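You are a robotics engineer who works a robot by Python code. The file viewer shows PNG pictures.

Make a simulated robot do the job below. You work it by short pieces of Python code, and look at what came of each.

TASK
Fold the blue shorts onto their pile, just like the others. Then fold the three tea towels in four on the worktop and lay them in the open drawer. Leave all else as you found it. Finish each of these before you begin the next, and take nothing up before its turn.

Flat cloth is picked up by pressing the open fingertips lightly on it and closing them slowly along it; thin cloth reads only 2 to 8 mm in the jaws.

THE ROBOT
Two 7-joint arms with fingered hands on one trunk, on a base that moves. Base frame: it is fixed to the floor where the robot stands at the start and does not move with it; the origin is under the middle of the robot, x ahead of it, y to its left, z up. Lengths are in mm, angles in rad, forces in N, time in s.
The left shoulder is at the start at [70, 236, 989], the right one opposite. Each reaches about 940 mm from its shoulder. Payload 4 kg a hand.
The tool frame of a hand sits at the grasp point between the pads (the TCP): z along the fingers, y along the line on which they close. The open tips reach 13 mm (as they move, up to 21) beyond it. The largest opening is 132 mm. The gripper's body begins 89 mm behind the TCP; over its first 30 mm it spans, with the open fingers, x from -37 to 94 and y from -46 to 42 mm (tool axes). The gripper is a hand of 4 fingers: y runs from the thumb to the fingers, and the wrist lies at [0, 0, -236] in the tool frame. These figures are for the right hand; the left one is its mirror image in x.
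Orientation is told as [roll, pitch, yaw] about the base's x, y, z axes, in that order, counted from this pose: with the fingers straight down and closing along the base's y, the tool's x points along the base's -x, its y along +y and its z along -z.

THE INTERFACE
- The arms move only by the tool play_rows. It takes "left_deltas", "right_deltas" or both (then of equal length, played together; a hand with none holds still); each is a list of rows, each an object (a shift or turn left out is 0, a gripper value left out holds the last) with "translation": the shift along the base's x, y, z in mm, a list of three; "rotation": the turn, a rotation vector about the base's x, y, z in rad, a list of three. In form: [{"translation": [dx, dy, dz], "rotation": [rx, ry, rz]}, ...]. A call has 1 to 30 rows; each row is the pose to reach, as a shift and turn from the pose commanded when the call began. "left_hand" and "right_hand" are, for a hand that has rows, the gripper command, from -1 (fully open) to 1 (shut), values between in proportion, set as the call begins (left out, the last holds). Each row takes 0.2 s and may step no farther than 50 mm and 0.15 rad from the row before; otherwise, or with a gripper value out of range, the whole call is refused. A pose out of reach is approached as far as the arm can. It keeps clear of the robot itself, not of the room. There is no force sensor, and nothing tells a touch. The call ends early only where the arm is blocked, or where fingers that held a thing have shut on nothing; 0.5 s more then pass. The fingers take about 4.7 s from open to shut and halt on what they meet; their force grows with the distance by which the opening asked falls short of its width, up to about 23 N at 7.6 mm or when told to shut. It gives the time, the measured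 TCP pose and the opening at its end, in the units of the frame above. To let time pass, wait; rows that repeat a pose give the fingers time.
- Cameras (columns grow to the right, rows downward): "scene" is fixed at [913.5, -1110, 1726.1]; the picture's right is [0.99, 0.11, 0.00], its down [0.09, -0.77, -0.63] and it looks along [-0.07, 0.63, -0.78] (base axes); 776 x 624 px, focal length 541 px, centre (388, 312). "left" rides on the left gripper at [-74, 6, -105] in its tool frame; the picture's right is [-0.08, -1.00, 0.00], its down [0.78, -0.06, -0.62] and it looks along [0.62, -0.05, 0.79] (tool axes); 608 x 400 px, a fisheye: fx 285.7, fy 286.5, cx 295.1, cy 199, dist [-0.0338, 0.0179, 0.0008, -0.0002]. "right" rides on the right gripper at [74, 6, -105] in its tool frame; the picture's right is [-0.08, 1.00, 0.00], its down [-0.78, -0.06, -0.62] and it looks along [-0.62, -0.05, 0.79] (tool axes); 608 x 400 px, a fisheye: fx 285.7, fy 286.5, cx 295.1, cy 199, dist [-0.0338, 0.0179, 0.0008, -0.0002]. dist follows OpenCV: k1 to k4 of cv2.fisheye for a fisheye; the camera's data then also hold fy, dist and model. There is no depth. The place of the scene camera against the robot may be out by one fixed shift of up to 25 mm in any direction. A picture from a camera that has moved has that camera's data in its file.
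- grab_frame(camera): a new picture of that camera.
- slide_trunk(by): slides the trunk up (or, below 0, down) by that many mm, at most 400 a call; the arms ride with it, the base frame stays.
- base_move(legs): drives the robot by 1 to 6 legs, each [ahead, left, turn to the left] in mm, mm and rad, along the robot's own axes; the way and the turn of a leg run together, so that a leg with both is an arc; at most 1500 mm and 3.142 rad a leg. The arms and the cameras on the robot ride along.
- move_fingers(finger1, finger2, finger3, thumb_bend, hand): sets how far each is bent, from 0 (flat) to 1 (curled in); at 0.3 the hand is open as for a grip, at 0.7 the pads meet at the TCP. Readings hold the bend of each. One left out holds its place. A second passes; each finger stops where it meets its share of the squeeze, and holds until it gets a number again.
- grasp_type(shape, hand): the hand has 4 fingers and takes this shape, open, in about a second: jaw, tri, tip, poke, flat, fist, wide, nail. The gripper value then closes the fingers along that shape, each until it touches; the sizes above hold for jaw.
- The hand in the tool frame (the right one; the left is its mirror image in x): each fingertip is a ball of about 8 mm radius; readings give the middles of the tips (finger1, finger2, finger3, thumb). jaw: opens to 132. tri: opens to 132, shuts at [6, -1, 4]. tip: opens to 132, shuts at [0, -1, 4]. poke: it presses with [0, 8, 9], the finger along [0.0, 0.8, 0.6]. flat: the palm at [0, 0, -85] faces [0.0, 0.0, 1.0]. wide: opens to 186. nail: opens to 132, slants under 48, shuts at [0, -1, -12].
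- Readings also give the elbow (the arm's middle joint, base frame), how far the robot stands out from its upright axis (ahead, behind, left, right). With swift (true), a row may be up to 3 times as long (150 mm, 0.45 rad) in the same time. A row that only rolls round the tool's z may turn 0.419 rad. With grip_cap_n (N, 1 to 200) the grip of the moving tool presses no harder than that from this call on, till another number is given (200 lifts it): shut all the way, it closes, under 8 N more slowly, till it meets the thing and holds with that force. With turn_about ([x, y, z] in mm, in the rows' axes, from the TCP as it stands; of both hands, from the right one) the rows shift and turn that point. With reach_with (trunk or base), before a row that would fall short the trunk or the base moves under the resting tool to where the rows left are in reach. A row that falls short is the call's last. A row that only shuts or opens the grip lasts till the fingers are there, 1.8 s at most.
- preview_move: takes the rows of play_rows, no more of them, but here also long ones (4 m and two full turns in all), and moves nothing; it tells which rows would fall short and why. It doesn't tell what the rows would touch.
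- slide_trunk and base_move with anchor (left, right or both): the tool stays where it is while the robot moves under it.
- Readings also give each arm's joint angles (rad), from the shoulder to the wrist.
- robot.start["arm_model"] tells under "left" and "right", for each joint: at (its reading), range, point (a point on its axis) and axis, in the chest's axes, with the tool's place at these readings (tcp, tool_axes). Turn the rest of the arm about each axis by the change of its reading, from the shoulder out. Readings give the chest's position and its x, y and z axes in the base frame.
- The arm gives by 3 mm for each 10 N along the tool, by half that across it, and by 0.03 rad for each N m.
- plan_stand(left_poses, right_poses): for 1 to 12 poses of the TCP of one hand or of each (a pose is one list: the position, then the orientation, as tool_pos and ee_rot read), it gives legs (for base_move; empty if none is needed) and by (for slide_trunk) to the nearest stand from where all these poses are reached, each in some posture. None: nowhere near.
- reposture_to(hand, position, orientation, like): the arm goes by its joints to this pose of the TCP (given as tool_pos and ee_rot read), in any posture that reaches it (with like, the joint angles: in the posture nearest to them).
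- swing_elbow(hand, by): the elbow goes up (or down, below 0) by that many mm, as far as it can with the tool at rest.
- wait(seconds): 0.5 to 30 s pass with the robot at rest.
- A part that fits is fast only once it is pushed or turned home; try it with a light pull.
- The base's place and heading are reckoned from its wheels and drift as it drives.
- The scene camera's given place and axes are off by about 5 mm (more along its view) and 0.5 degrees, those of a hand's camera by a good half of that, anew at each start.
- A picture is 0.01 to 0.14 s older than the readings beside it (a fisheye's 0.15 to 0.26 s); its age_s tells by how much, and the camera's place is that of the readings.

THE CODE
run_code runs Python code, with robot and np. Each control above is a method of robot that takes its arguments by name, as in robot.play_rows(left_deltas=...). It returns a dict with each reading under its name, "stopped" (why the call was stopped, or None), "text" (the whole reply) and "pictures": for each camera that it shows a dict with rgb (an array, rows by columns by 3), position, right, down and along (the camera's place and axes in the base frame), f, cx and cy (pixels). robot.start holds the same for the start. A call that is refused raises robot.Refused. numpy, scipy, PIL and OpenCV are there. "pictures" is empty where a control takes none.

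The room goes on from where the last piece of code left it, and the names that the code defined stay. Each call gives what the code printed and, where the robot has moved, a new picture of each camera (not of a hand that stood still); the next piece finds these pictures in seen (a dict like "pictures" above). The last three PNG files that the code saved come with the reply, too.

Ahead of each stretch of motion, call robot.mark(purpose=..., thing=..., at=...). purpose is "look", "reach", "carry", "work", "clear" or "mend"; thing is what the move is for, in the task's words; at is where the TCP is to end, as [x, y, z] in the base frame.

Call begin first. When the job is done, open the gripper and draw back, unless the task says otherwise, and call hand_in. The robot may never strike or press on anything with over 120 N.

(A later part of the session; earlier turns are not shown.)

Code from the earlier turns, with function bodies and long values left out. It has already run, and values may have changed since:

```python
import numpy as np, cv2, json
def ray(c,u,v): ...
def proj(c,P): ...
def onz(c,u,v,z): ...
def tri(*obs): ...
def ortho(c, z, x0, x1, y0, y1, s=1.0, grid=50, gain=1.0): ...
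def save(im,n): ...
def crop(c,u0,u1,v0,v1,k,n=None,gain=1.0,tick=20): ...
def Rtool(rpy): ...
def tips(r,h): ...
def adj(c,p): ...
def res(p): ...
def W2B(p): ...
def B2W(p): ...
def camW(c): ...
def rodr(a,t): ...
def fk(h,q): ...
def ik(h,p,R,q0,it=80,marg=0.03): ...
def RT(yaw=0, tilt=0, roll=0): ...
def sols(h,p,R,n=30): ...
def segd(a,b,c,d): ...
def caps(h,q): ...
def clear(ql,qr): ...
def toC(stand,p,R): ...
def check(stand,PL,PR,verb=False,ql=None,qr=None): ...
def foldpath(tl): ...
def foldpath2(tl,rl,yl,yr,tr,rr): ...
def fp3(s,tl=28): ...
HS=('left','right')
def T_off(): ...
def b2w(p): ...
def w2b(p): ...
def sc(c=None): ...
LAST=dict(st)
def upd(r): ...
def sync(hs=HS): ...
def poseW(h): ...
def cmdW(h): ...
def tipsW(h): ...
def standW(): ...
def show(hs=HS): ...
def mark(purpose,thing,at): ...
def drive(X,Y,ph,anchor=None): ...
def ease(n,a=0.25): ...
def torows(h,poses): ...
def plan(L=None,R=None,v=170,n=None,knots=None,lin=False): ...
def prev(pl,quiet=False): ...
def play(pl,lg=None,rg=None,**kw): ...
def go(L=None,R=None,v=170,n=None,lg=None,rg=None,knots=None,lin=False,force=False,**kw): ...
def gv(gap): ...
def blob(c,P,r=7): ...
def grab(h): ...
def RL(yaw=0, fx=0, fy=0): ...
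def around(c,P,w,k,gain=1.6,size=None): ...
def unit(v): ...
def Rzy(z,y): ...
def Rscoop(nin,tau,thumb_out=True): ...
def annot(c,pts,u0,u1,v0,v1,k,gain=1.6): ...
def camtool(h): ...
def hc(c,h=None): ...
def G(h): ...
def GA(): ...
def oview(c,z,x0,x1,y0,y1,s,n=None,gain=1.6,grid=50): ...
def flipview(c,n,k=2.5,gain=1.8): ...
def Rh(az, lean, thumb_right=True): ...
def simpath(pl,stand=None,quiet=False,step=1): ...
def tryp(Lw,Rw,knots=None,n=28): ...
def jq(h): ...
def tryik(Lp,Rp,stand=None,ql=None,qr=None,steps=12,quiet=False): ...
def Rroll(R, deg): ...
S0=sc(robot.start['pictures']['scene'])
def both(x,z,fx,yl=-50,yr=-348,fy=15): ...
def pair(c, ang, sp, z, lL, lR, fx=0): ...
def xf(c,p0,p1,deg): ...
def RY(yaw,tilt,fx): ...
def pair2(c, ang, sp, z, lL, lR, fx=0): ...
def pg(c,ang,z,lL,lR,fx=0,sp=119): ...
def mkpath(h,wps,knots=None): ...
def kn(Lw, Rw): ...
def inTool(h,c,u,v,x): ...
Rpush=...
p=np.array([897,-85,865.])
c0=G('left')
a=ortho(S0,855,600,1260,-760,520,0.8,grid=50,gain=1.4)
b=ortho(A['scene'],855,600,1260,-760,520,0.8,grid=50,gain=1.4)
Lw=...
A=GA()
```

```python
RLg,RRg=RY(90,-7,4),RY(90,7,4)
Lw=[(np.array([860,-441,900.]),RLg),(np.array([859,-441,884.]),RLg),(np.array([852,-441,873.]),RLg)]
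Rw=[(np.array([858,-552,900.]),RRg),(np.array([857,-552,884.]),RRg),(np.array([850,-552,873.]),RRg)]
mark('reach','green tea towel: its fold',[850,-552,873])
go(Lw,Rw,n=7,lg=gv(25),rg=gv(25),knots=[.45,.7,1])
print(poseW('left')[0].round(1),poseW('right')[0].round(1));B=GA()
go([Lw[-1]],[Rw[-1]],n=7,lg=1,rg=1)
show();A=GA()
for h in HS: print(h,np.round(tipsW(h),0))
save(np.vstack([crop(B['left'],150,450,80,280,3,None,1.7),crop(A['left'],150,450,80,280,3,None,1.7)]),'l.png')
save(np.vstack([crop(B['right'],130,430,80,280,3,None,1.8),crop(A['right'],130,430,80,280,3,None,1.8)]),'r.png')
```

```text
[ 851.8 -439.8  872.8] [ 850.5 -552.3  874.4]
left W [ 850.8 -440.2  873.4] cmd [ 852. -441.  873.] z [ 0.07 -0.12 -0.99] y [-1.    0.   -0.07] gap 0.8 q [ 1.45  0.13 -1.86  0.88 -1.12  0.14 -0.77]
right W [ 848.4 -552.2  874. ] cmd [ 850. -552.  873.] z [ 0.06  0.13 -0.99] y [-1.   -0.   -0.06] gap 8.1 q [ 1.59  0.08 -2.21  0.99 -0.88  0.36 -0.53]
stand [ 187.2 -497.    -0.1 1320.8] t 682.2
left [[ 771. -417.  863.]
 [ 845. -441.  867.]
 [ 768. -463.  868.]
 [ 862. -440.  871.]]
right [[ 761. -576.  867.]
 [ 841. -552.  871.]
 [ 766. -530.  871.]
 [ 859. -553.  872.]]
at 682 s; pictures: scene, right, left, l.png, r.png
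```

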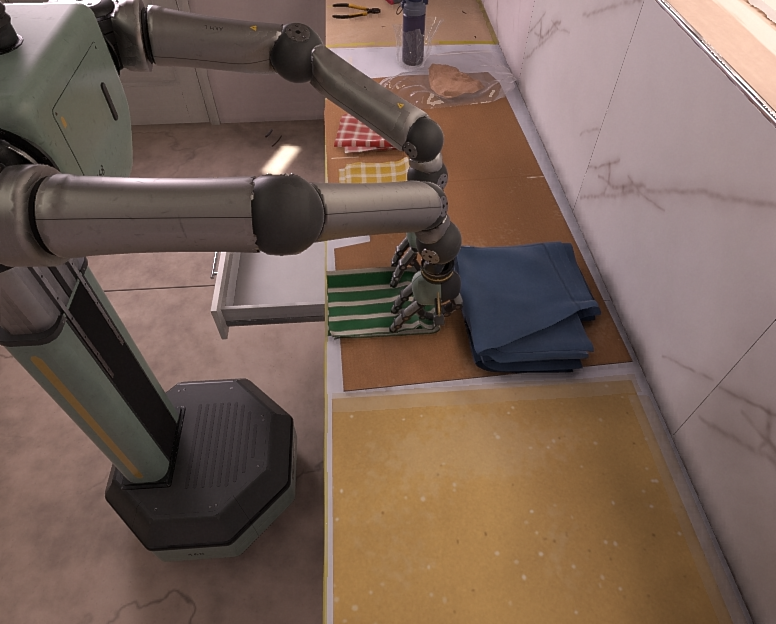

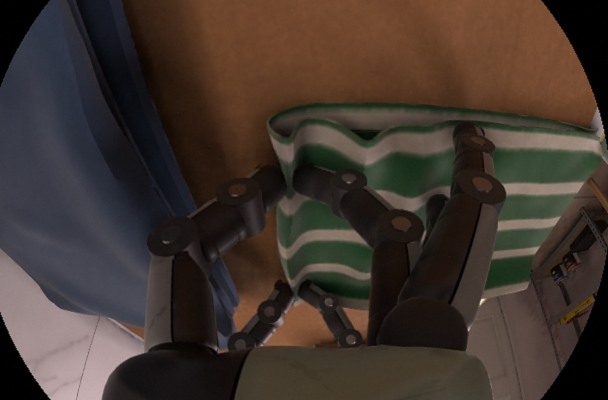

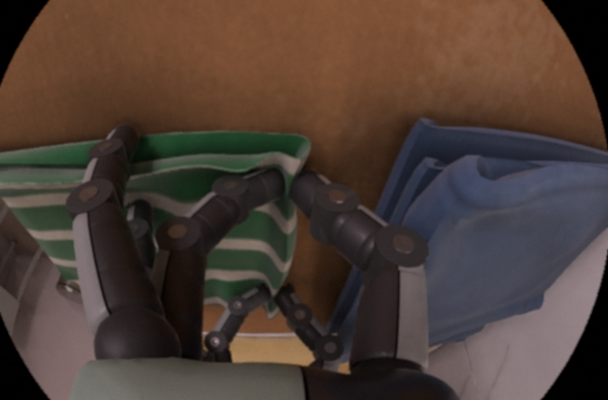

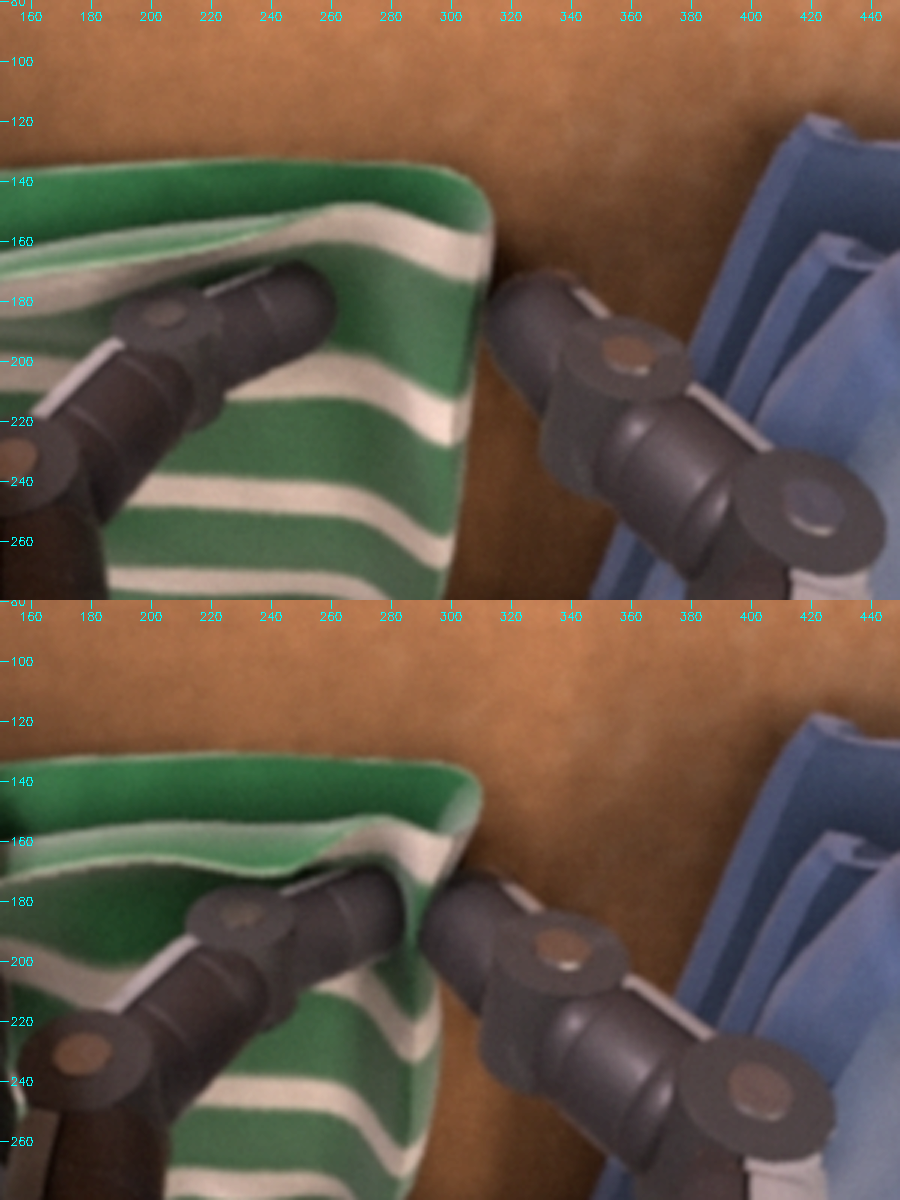

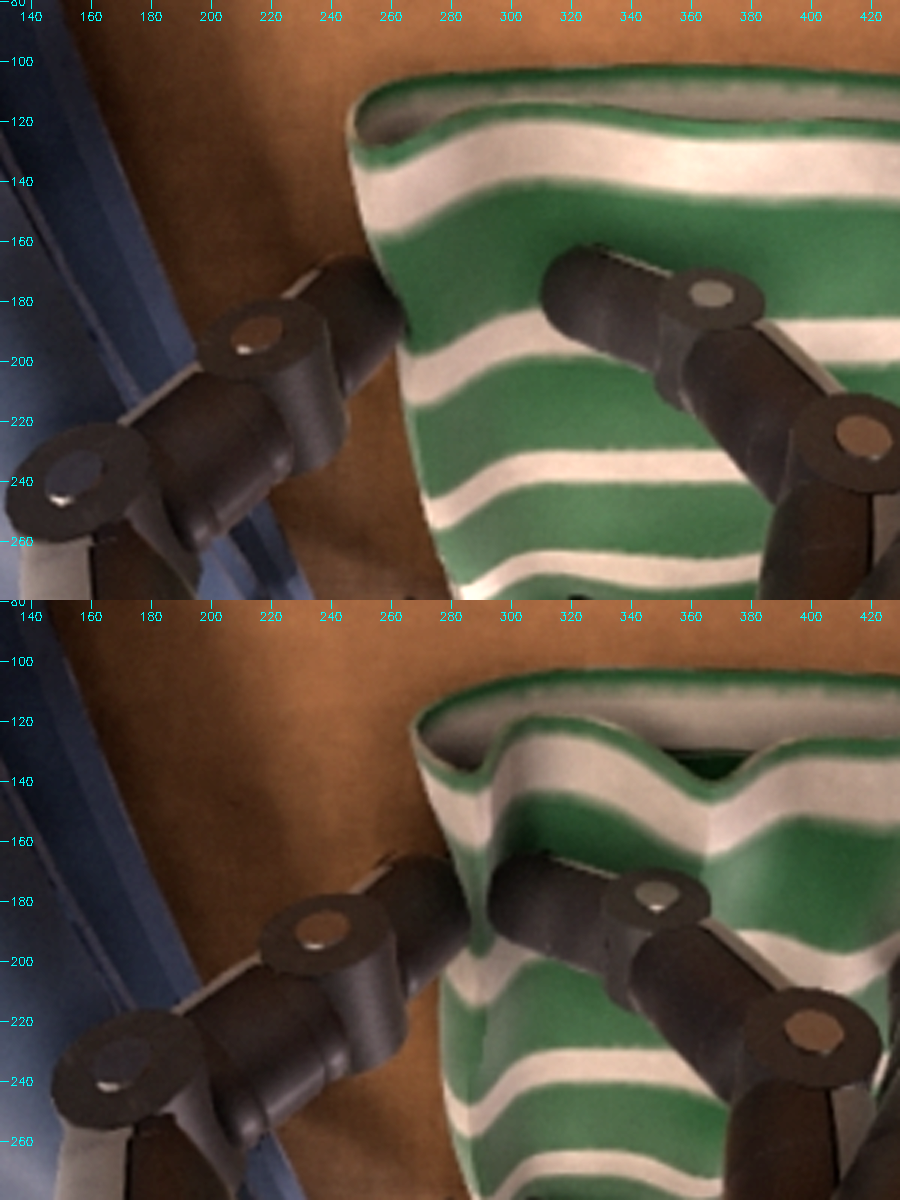

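```python
def two(x,yc,z,sp,fx=0,lat=10,ang=90):
    return pair2((x,yc),ang,sp,z,lat,lat,fx)
ws=[two(845,-496.5,905,112,3,8),two(790,-496.5,1010,113,4,10),two(690,-496.5,1110,113,4,12),two(620,-496.5,1135,113,3,13)]
mark('carry','green tea towel',[620,-553,1135])
go([w[0] for w in ws],[w[1] for w in ws],v=150)
show();A=GA()
crop(A['scene'],190,420,130,380,4,'s.png',1.3,tick=10)
crop(A['left'],0,450,0,300,2.6,'l.png',1.6)
crop(A['right'],130,608,0,400,2.4,'r.png',1.7)
```

```text
left W [ 619.2 -439.5 1133.8] cmd [ 620. -440. 1135.] z [ 0.05 -0.22 -0.97] y [-1.    0.01 -0.05] gap 0.8 q [ 2.    0.6  -1.67  2.17 -1.25  0.32  0.06]
right W [ 619.8 -553.5 1134.2] cmd [ 620. -553. 1135.] z [ 0.05  0.23 -0.97] y [-1.   -0.   -0.06] gap 8.1 q [ 2.11  0.59 -1.8   2.18 -1.14  0.34  0.09]
stand [ 187.2 -497.    -0.1 1321. ] t 686.7
at 689 s; pictures: scene, right, left, s.png, l.png, r.png
```

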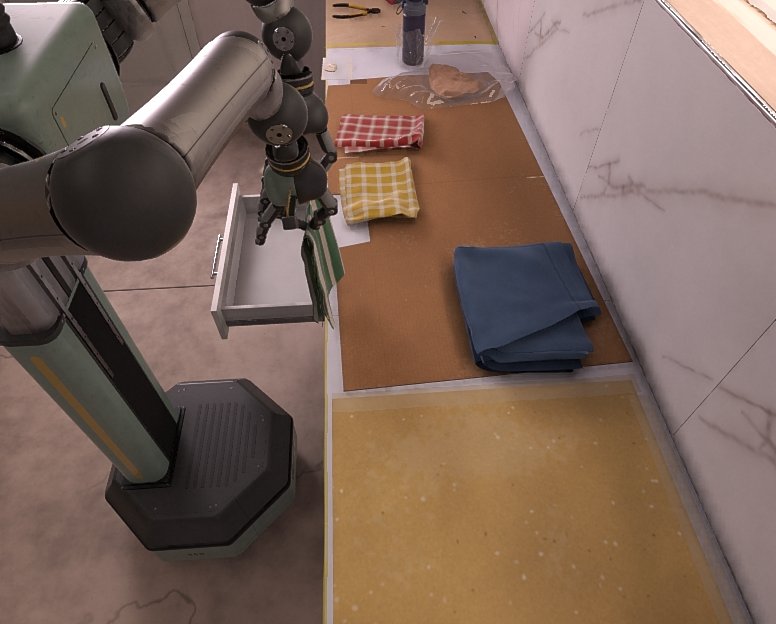

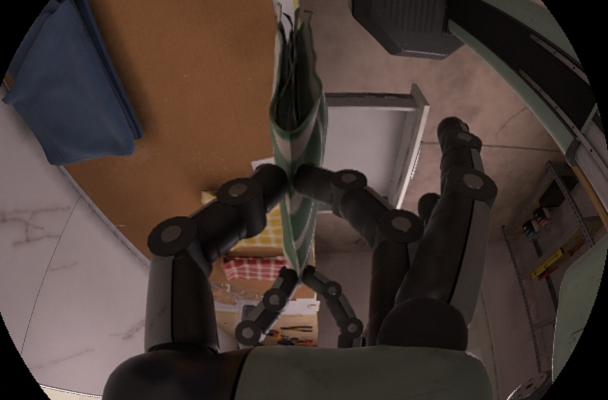

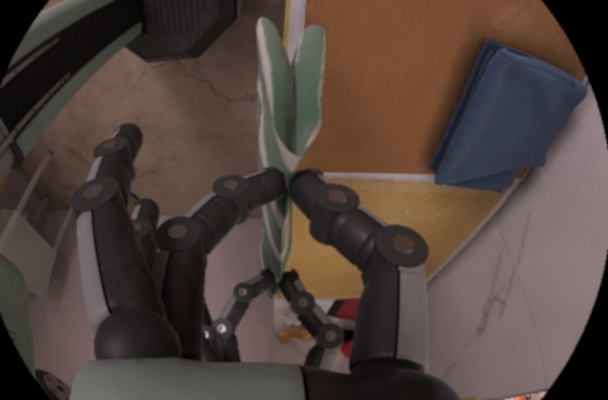

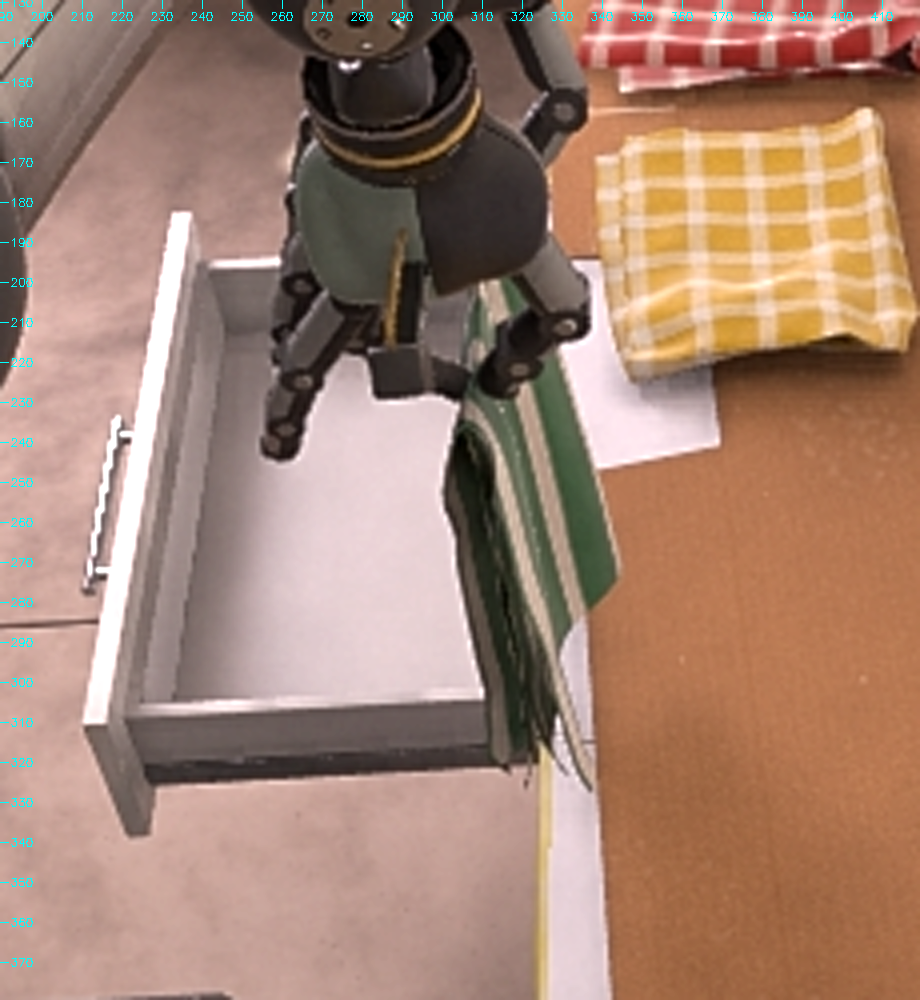

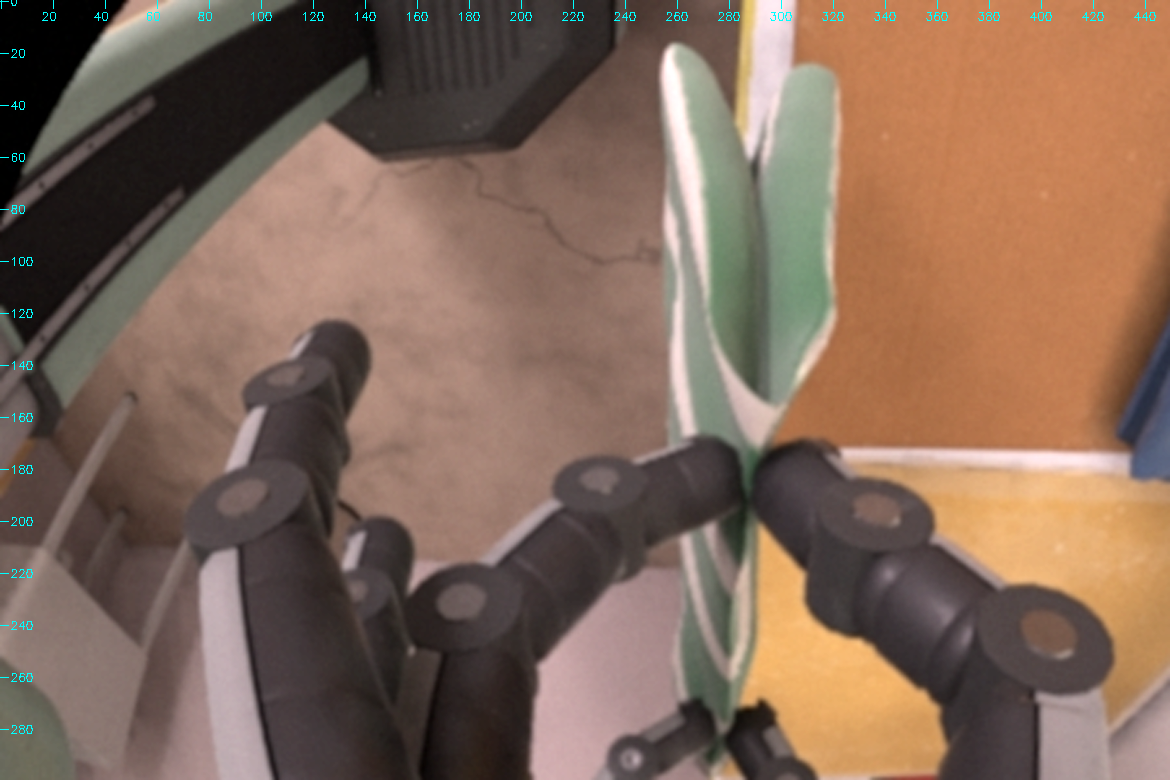

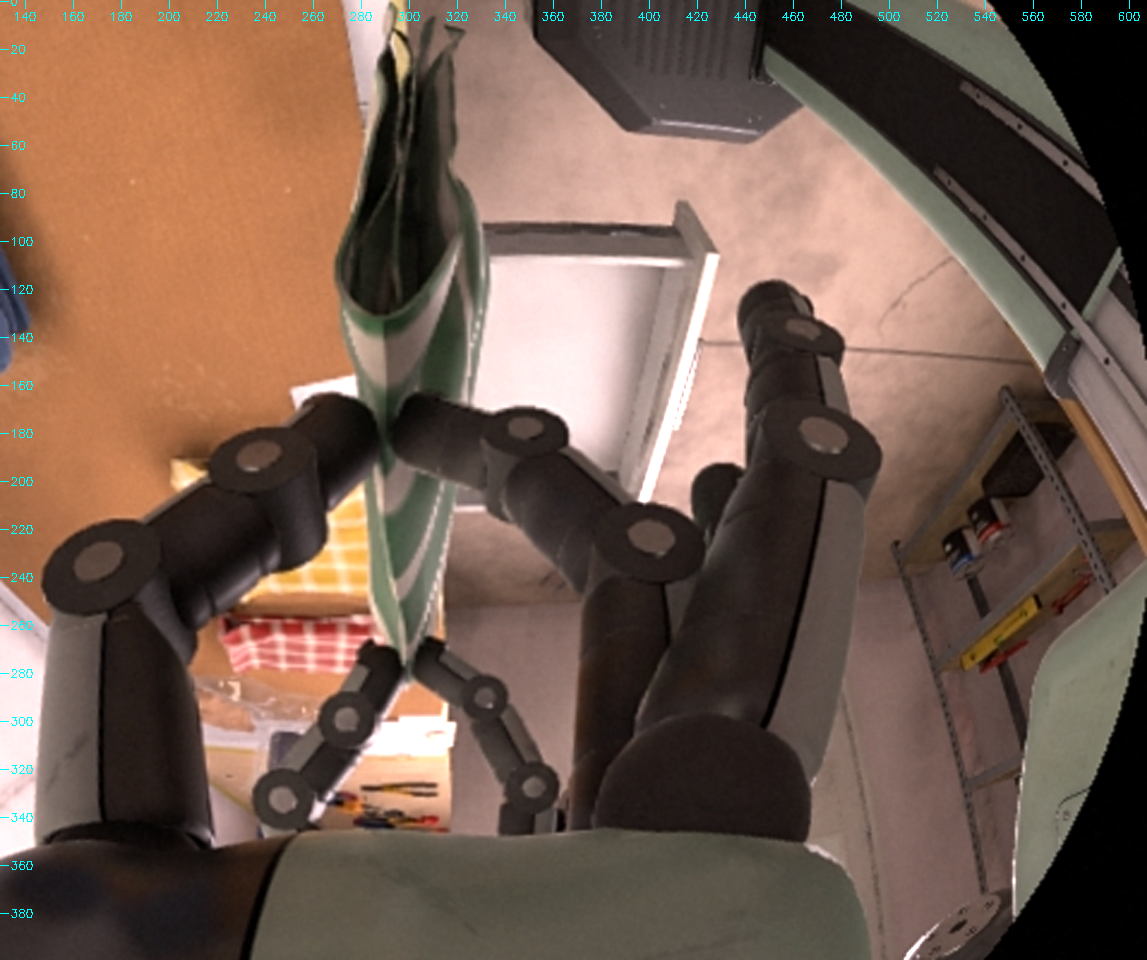

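```python
s,r=A['scene'],A['right']
crop(S0,200,335,175,345,7,'s.png',1.2,tick=10)
crop(r,320,440,70,225,7,'r.png',1.3,tick=10)
print('panel top right front',tri((s,210.5,310.5),(r,428.5,105.5)))
print('panel bottom right',tri((s,222,338),(r,415,83)))
print('wall top right front',tri((s,221,307),(r,418,107)))
```

```text
panel top right front (array([ 268.3, -219. ,  530.3]), [3.4, 3.4])
panel bottom right (array([ 276. , -229.9,  411.3]), [5.0, 5.0])
wall top right front (array([ 299.7, -210.9,  532. ]), [5.7, 5.7])
at 689 s; pictures: s.png, r.png
```

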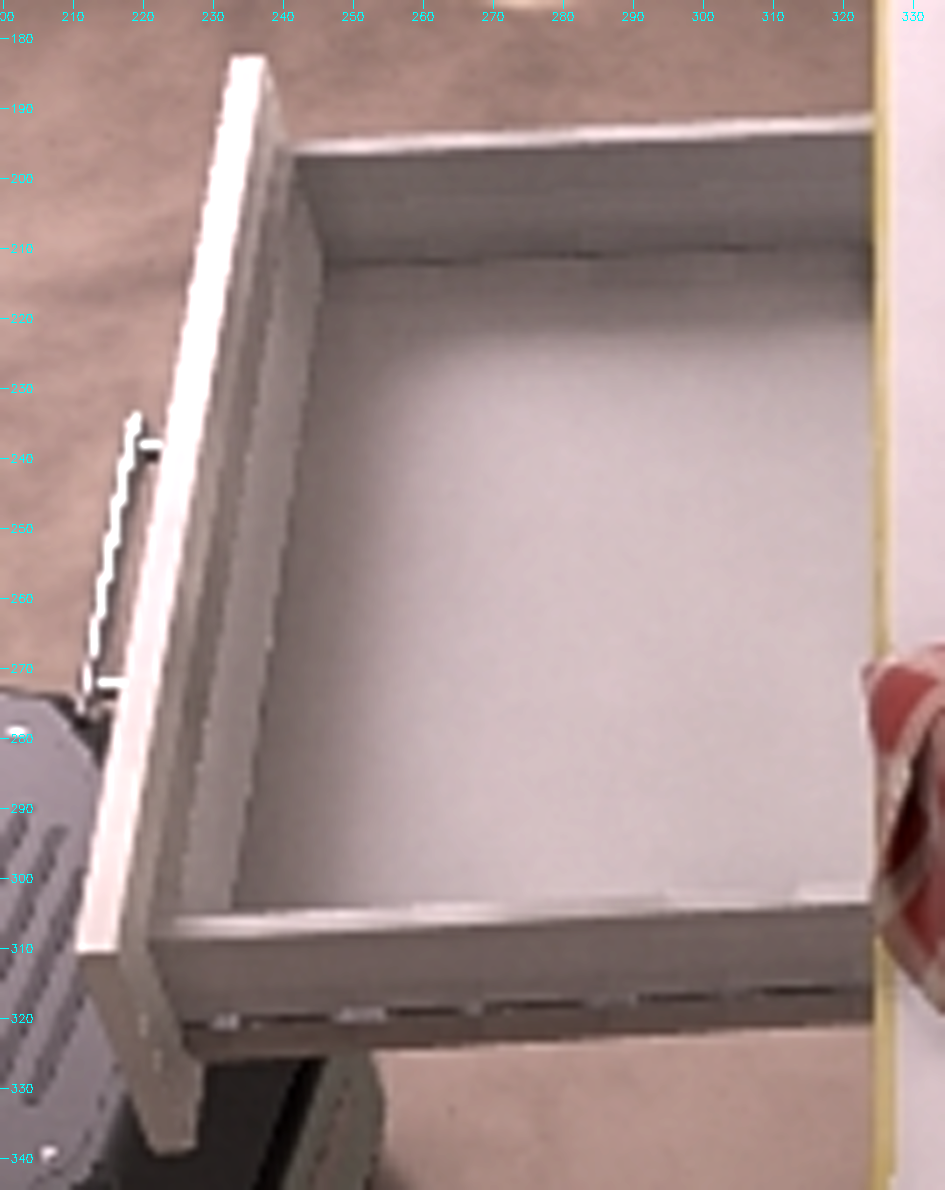

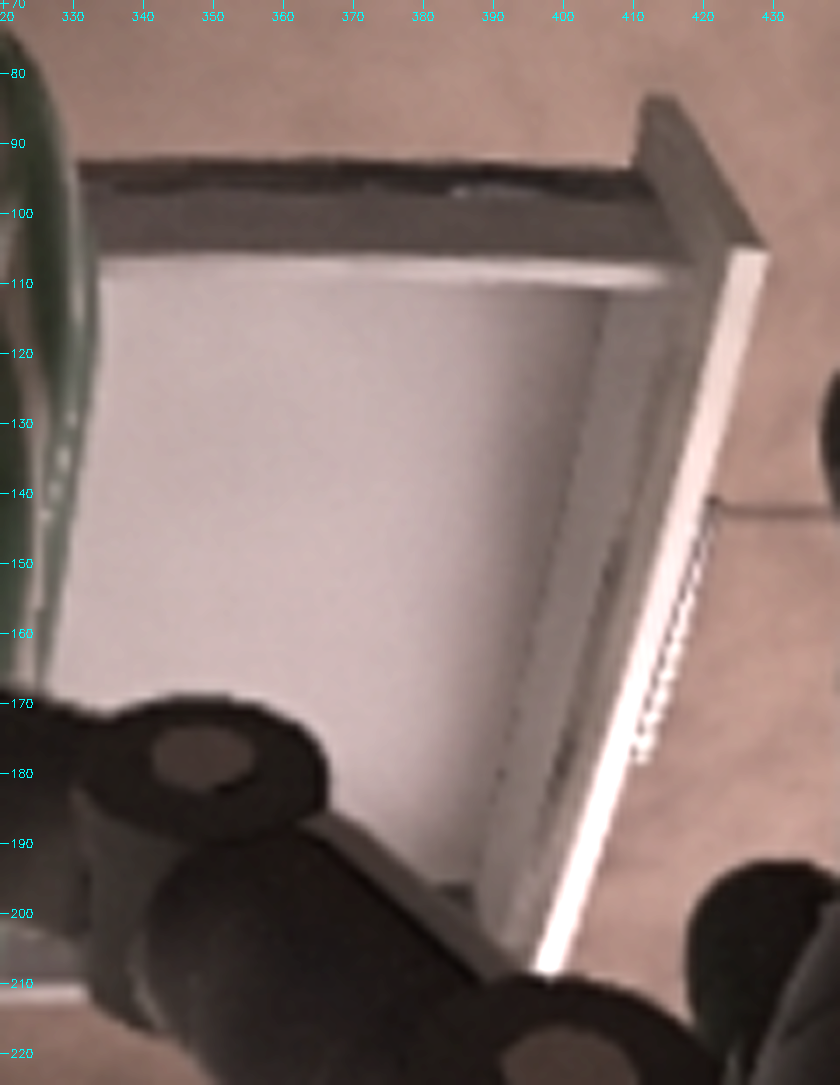

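```python
for bx,cz in((-90,1060),(-110,1040),(-60,1150),(-130,1000)):
    st=np.array([bx,-60,0,cz],float);print(st)
    dz=cz-1321
    ws=[two(bx+433,-60,1135+dz,113,3,13),two(215,-60,790,113,-8,13),two(212,-60,725,113,-8,13),two(430,-60,660,113,4,12),two(520,-60,545,113,8,12),two(555,-60,435,113,2,10)]
    tryik([w[0] for w in ws],[w[1] for w in ws],st)
```

```text
[ -90.  -60.    0. 1060.]
[np.float64(0.1), np.float64(0.1)] clr 53 [ 2.    0.6  -1.68  2.14 -1.25  0.32  0.04] [ 2.11  0.59 -1.81  2.15 -1.14  0.35  0.06]
[np.float64(0.0), np.float64(0.0)] clr 53 [ 1.82  0.61 -1.71  2.43 -1.16  0.21  0.3 ] [ 1.93  0.59 -1.84  2.43 -1.05  0.22  0.31]
[np.float64(0.1), np.float64(0.1)] clr 53 [ 1.68  0.59 -1.82  2.38 -1.12  0.02  0.21] [ 1.79  0.56 -1.94  2.38 -1.01  0.03  0.23]
[np.float64(0.0), np.float64(0.2)] clr 53 [ 1.59  0.47 -1.91  1.73 -1.02 -0.03 -0.33] [ 1.68  0.44 -2.04  1.75 -0.92  0.02 -0.28]
[np.float64(0.1), np.float64(0.1)] clr 53 [ 1.39  0.28 -2.    1.21 -0.81  0.01 -0.62] [ 1.45  0.25 -2.13  1.23 -0.73  0.06 -0.54]
[np.float64(7.5), np.float64(7.5)] clr 53 [ 1.06 -0.21 -2.54  0.14 -0.58  0.7  -0.56] [ 1.06 -0.21 -2.54  0.14 -0.58  0.7  -0.56]
[-110.  -60.    0. 1040.]
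[np.float64(0.1), np.float64(0.1)] clr 53 [ 2.    0.6  -1.68  2.14 -1.25  0.32  0.04] [ 2.11  0.59 -1.81  2.15 -1.14  0.35  0.06]
[np.float64(0.0), np.float64(0.0)] clr 53 [ 1.85  0.62 -1.69  2.37 -1.18  0.29  0.26] [ 1.97  0.61 -1.82  2.37 -1.07  0.3   0.27]
[np.float64(0.1), np.float64(0.1)] clr 53 [ 1.72  0.6  -1.79  2.34 -1.14  0.1   0.19] [ 1.83  0.57 -1.92  2.35 -1.02  0.12  0.2 ]
[np.float64(0.0), np.float64(0.3)] clr 53 [ 1.63  0.45 -1.9   1.68 -1.04  0.03 -0.35] [ 1.72  0.42 -2.03  1.7  -0.94  0.08 -0.3 ]
[np.float64(0.1), np.float64(0.1)] clr 53 [ 1.43  0.26 -2.    1.15 -0.83  0.07 -0.63] [ 1.48  0.23 -2.13  1.17 -0.75  0.13 -0.55]
[np.float64(14.7), np.float64(16.9)] clr 50 [ 1.23 -0.11 -2.54  0.47 -0.49  0.6  -0.43] [ 1.11 -0.2  -2.54  0.16 -0.59  0.73 -0.55]
[ -60.  -60.    0. 1150.]
[np.float64(0.1), np.float64(0.1)] clr 53 [ 2.    0.6  -1.68  2.14 -1.25  0.32  0.04] [ 2.11  0.59 -1.81  2.15 -1.14  0.35  0.06]
[np.float64(0.0), np.float64(0.0)] clr 53 [ 1.62  0.56 -1.87  2.42 -1.1  -0.1   0.25] [ 1.73  0.53 -1.99  2.43 -0.99 -0.09  0.26]
[np.float64(0.2), np.float64(0.2)] clr 53 [ 1.47  0.54 -1.97  2.32 -1.03 -0.25  0.11] [ 1.57  0.5  -2.09  2.32 -0.92 -0.24  0.13]
[np.float64(0.2), np.float64(0.1)] clr 53 [ 1.43  0.45 -1.98  1.69 -0.89 -0.17 -0.39] [ 1.51  0.41 -2.11  1.71 -0.8  -0.13 -0.33]
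[np.float64(0.2), np.float64(0.2)] clr 53 [ 1.22  0.23 -2.05  1.09 -0.67 -0.04 -0.68] [ 1.28  0.2  -2.18  1.11 -0.6   0.01 -0.59]
[np.float64(36.3), np.float64(36.3)] clr 53 [ 1.01 -0.12 -2.54  0.36 -0.39  0.5  -0.43] [ 1.01 -0.12 -2.54  0.36 -0.39  0.5  -0.43]
[-130.  -60.    0. 1000.]
[np.float64(0.1), np.float64(0.1)] clr 53 [ 2.    0.6  -1.68  2.14 -1.25  0.32  0.04] [ 2.11  0.59 -1.81  2.15 -1.14  0.35  0.06]
[np.float64(0.2), np.float64(0.2)] clr 53 [ 1.93  0.63 -1.64  2.3  -1.22  0.41  0.22] [ 2.04  0.62 -1.77  2.31 -1.1   0.44  0.23]
[np.float64(0.1), np.float64(0.1)] clr 53 [ 1.81  0.61 -1.74  2.3  -1.17  0.23  0.18] [ 1.92  0.59 -1.87  2.31 -1.05  0.25  0.19]
[np.float64(0.0), np.float64(0.0)] clr 53 [ 1.7   0.44 -1.88  1.63 -1.09  0.12 -0.36] [ 1.79  0.41 -2.01  1.65 -0.98  0.17 -0.31]
[np.float64(0.1), np.float64(0.1)] clr 53 [ 1.5   0.24 -2.    1.13 -0.88  0.13 -0.63] [ 1.55  0.22 -2.12  1.15 -0.79  0.19 -0.54]
[np.float64(15.3), np.float64(14.7)] clr 49 [ 1.26 -0.14 -2.54  0.38 -0.56  0.7  -0.47] [ 1.16 -0.22 -2.54  0.12 -0.65  0.8  -0.59]
at 689 s; pictures: none, as the robot has not moved
```

```python
for bx,cz in((-85,1000),(-70,1020),(-75,1060)):
    st=np.array([bx,-60,0,cz],float);print(st)
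    dz=cz-1321
    ws=[two(bx+433,-60,1135+dz,113,3,13),two(218,-60,790,113,-12,16),two(215,-60,725,113,-12,16),two(430,-60,660,113,4,12),two(520,-60,545,113,8,12),two(555,-60,435,113,4,10)]
    tryik([w[0] for w in ws],[w[1] for w in ws],st)
print(LAST['stands out'])
```

```text
[ -85.  -60.    0. 1000.]
[np.float64(0.1), np.float64(0.1)] clr 53 [ 2.    0.6  -1.68  2.14 -1.25  0.32  0.04] [ 2.11  0.59 -1.81  2.15 -1.14  0.35  0.06]
[np.float64(0.0), np.float64(0.0)] clr 53 [ 1.89  0.69 -1.6   2.41 -1.16  0.44  0.31] [ 2.01  0.68 -1.73  2.41 -1.05  0.45  0.32]
[np.float64(0.1), np.float64(0.1)] clr 53 [ 1.76  0.67 -1.71  2.41 -1.13  0.24  0.24] [ 1.88  0.65 -1.84  2.41 -1.02  0.25  0.25]
[np.float64(0.2), np.float64(0.1)] clr 53 [ 1.69  0.5  -1.85  1.81 -1.11  0.04 -0.26] [ 1.79  0.47 -1.98  1.83 -1.    0.09 -0.22]
[np.float64(0.0), np.float64(0.0)] clr 53 [ 1.49  0.34 -1.96  1.36 -0.9   0.   -0.55] [ 1.56  0.31 -2.08  1.38 -0.81  0.06 -0.48]
[np.float64(0.0), np.float64(0.0)] clr 52 [ 1.28  0.05 -2.08  0.71 -0.82  0.25 -0.75] [ 1.32  0.04 -2.2   0.75 -0.75  0.31 -0.65]
[ -70.  -60.    0. 1020.]
[np.float64(0.1), np.float64(0.1)] clr 53 [ 2.    0.6  -1.68  2.14 -1.25  0.32  0.04] [ 2.11  0.59 -1.81  2.15 -1.14  0.35  0.06]
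[np.float64(0.0), np.float64(0.0)] clr 53 [ 1.86  0.69 -1.62  2.46 -1.14  0.37  0.34] [ 1.98  0.68 -1.76  2.46 -1.03  0.38  0.35]
[np.float64(0.1), np.float64(0.1)] clr 53 [ 1.72  0.66 -1.74  2.44 -1.11  0.16  0.26] [ 1.84  0.64 -1.87  2.44 -1.    0.17  0.26]
[np.float64(0.1), np.float64(0.1)] clr 53 [ 1.65  0.51 -1.86  1.85 -1.09 -0.01 -0.24] [ 1.75  0.48 -1.99  1.87 -0.99  0.03 -0.2 ]
[np.float64(0.0), np.float64(0.0)] clr 53 [ 1.45  0.36 -1.96  1.39 -0.88 -0.04 -0.55] [ 1.53  0.33 -2.09  1.41 -0.79  0.01 -0.47]
[np.float64(0.0), np.float64(0.0)] clr 52 [ 1.24  0.07 -2.07  0.74 -0.8   0.2  -0.74] [ 1.28  0.05 -2.19  0.78 -0.72  0.26 -0.64]
[ -75.  -60.    0. 1060.]
[np.float64(0.1), np.float64(0.1)] clr 53 [ 2.    0.6  -1.68  2.14 -1.25  0.32  0.04] [ 2.11  0.59 -1.81  2.15 -1.14  0.35  0.06]
[np.float64(0.0), np.float64(0.0)] clr 53 [ 1.78  0.67 -1.7   2.43 -1.12  0.25  0.27] [ 1.89  0.65 -1.83  2.43 -1.01  0.26  0.28]
[np.float64(0.1), np.float64(0.1)] clr 53 [ 1.64  0.65 -1.81  2.38 -1.09  0.06  0.17] [ 1.75  0.62 -1.94  2.39 -0.97  0.08  0.18]
[np.float64(0.1), np.float64(0.1)] clr 53 [ 1.59  0.49 -1.9   1.79 -1.03 -0.06 -0.3 ] [ 1.68  0.45 -2.03  1.8  -0.93 -0.01 -0.25]
[np.float64(0.1), np.float64(0.1)] clr 53 [ 1.39  0.31 -1.99  1.28 -0.81 -0.04 -0.6 ] [ 1.45  0.28 -2.12  1.3  -0.73  0.02 -0.52]
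[np.float64(0.3), np.float64(0.1)] clr 52 [ 1.12 -0.09 -2.18  0.39 -0.74  0.37 -0.8 ] [ 1.15 -0.08 -2.28  0.46 -0.67  0.4  -0.69]
[490.0, 290.0, 480.0, 480.0]
at 689 s; pictures: none, as the robot has not moved
```

```python
mark('carry','green tea towel',[353,-116,835])
drive(-80,-60,0)
upd(robot.slide_trunk(by=-300));sync()
show();A=GA()
crop(A['scene'],150,340,150,360,5,'s.png',1.2,tick=10)
crop(A['left'],0,608,0,400,2,'l.png',1.5)
crop(A['right'],0,608,0,400,2,'r.png',1.6)
```

```text
left W [339.   -0.4 834.4] cmd [339.   -0.4 834.4] z [ 0.05 -0.22 -0.97] y [-1.   -0.   -0.05] gap 0.8 q [ 2.    0.6  -1.67  2.16 -1.26  0.32  0.05]
right W [ 340.4 -114.4  835. ] cmd [ 340.4 -114.4  835. ] z [ 0.05  0.23 -0.97] y [-1.   -0.01 -0.06] gap 8.1 q [ 2.11  0.59 -1.8   2.18 -1.13  0.34  0.09]
stand [ -92.5  -64.1    0.8 1022.1] t 697.6
at 698 s; pictures: scene, right, left, s.png, l.png, r.png
```

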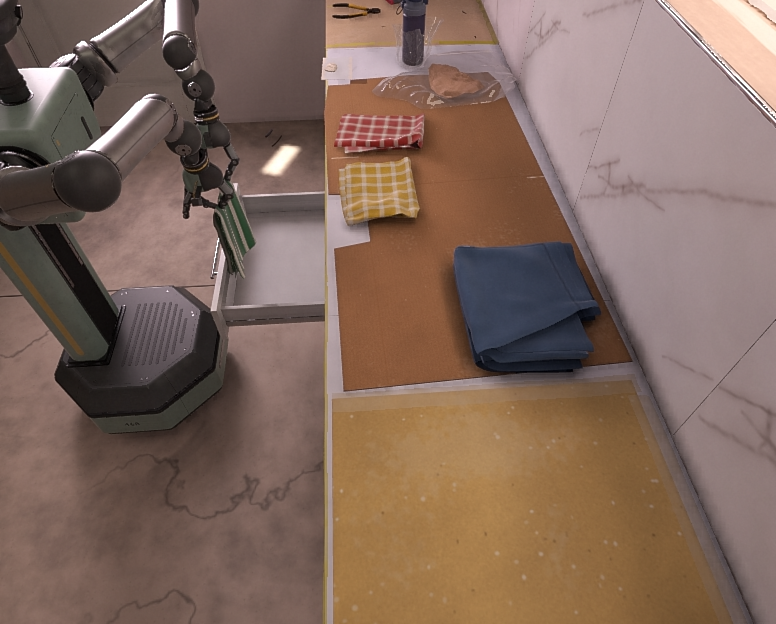

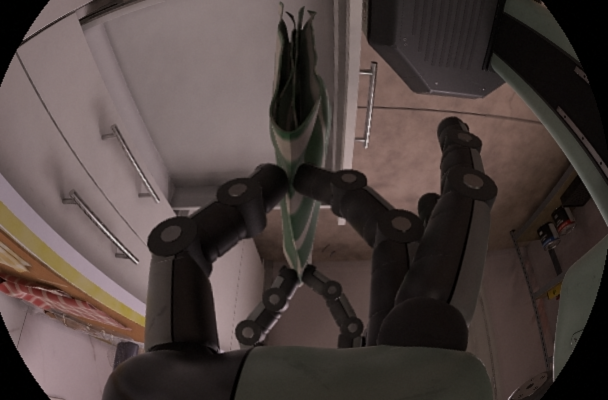

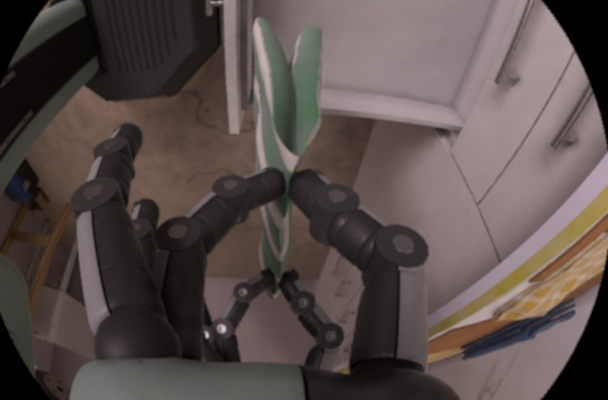

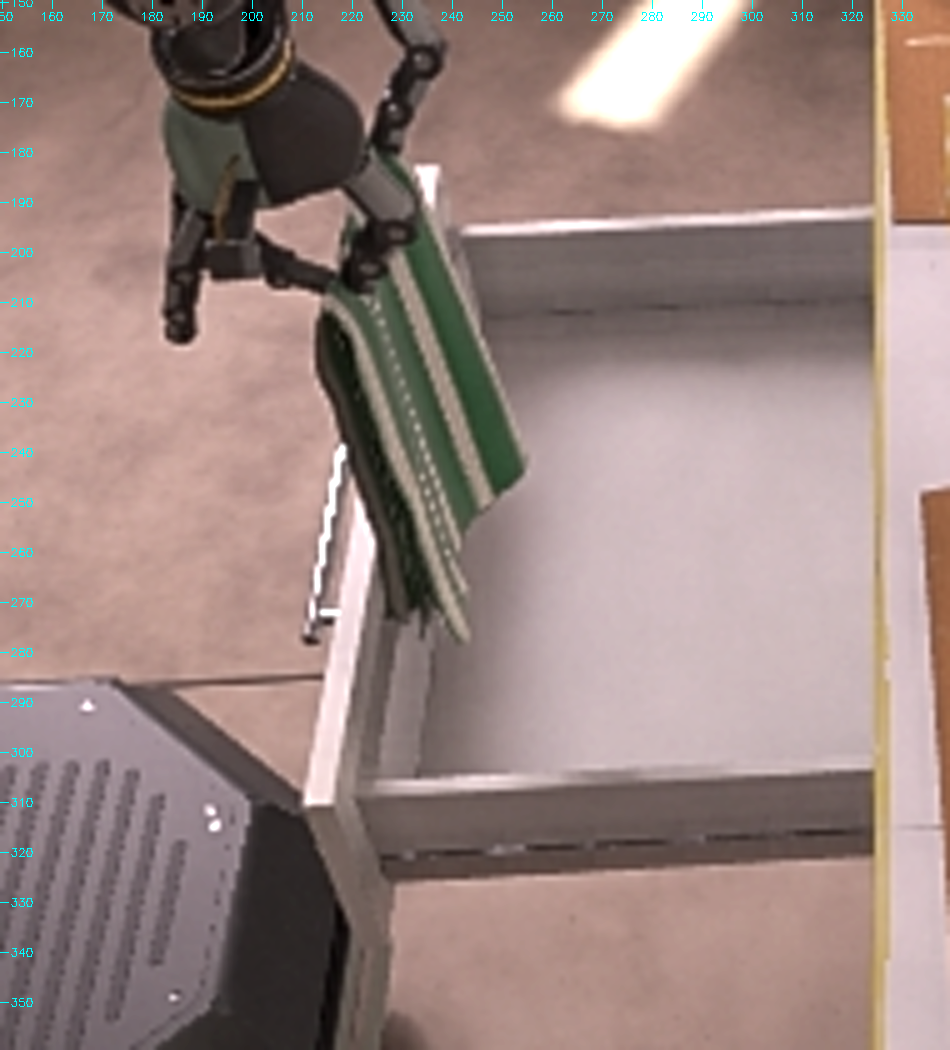

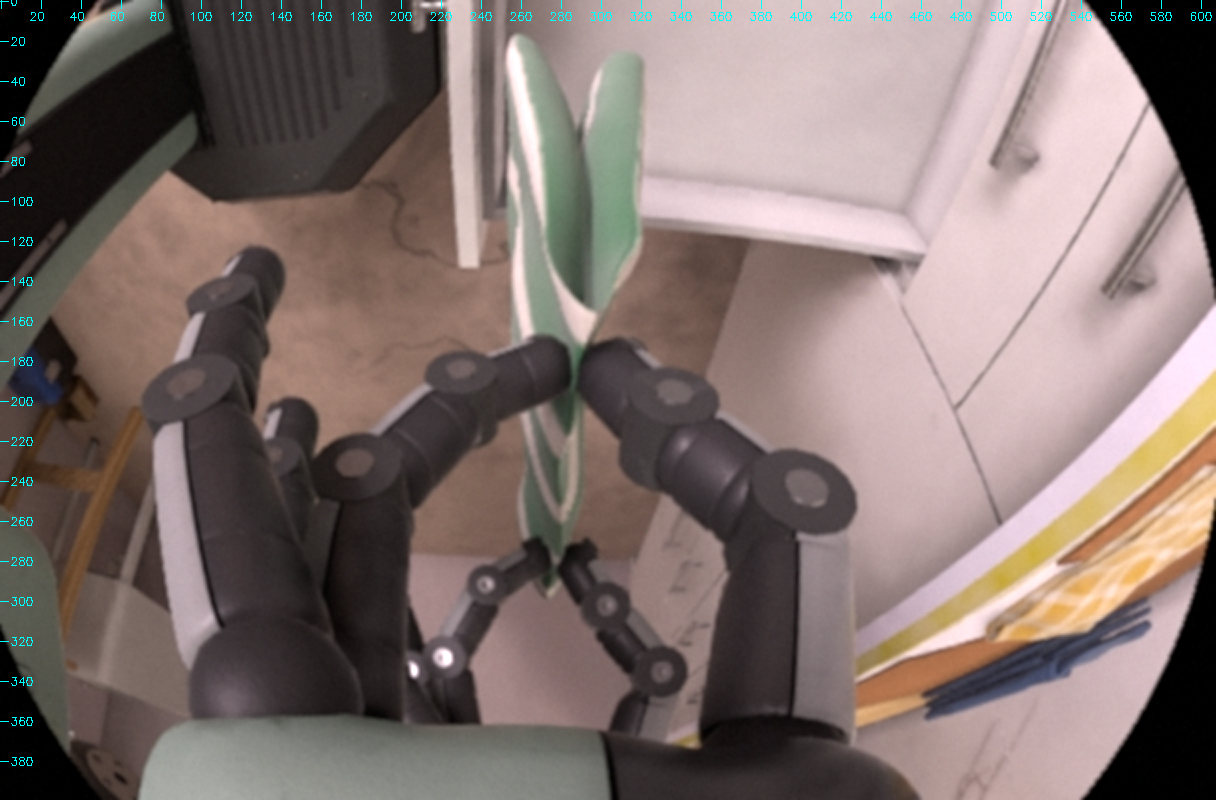

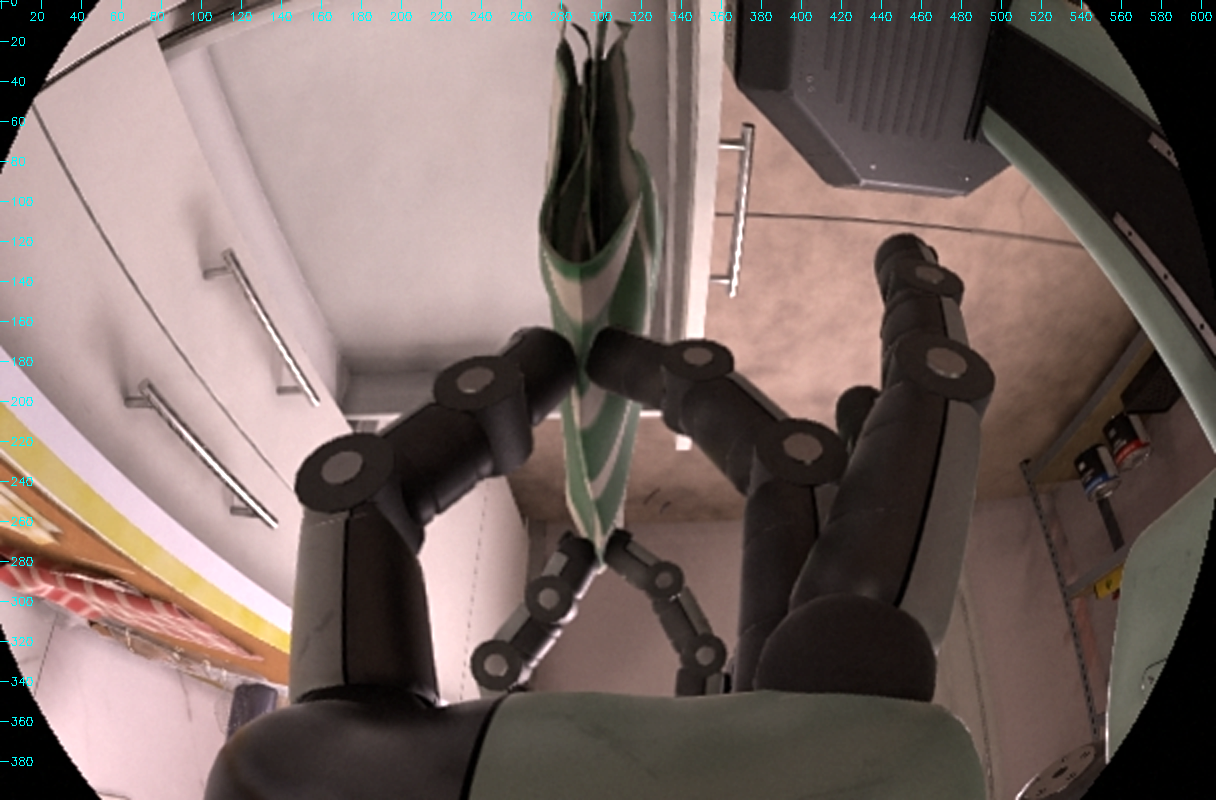

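```python
show()
A=GA()
print(A.keys())
for k in A:
    print(k, A[k]['position'] if isinstance(A[k],dict) and 'position' in A[k] else type(A[k]))
from PIL import Image
im=np.hstack([A['left']['rgb'],A['right']['rgb']])
Image.fromarray(im).resize((im.shape[1]*3//2,im.shape[0]*3//2)).save('hands.png')
Image.fromarray(A['scene']['rgb']).resize((776*2,624*2)).save('scene.png')
```

```text
left W [339.   -0.4 834.4] cmd [339.   -0.4 834.4] z [ 0.05 -0.22 -0.97] y [-1.   -0.   -0.05] gap 0.8 q [ 2.    0.6  -1.67  2.16 -1.26  0.32  0.05]
right W [ 340.4 -114.4  835. ] cmd [ 340.4 -114.4  835. ] z [ 0.05  0.23 -0.97] y [-1.   -0.01 -0.06] gap 8.1 q [ 2.11  0.59 -1.8   2.18 -1.13  0.34  0.09]
stand [ -92.5  -64.1    0.8 1022.1] t 697.6
dict_keys(['scene', 'left', 'right'])
scene [  705.41254747 -1235.89036887  1732.61336284]
left [334.89652631  99.64726214 920.1519112 ]
right [ 328.74908595 -215.46016195  924.51915193]
at 698 s; pictures: hands.png, scene.png
```

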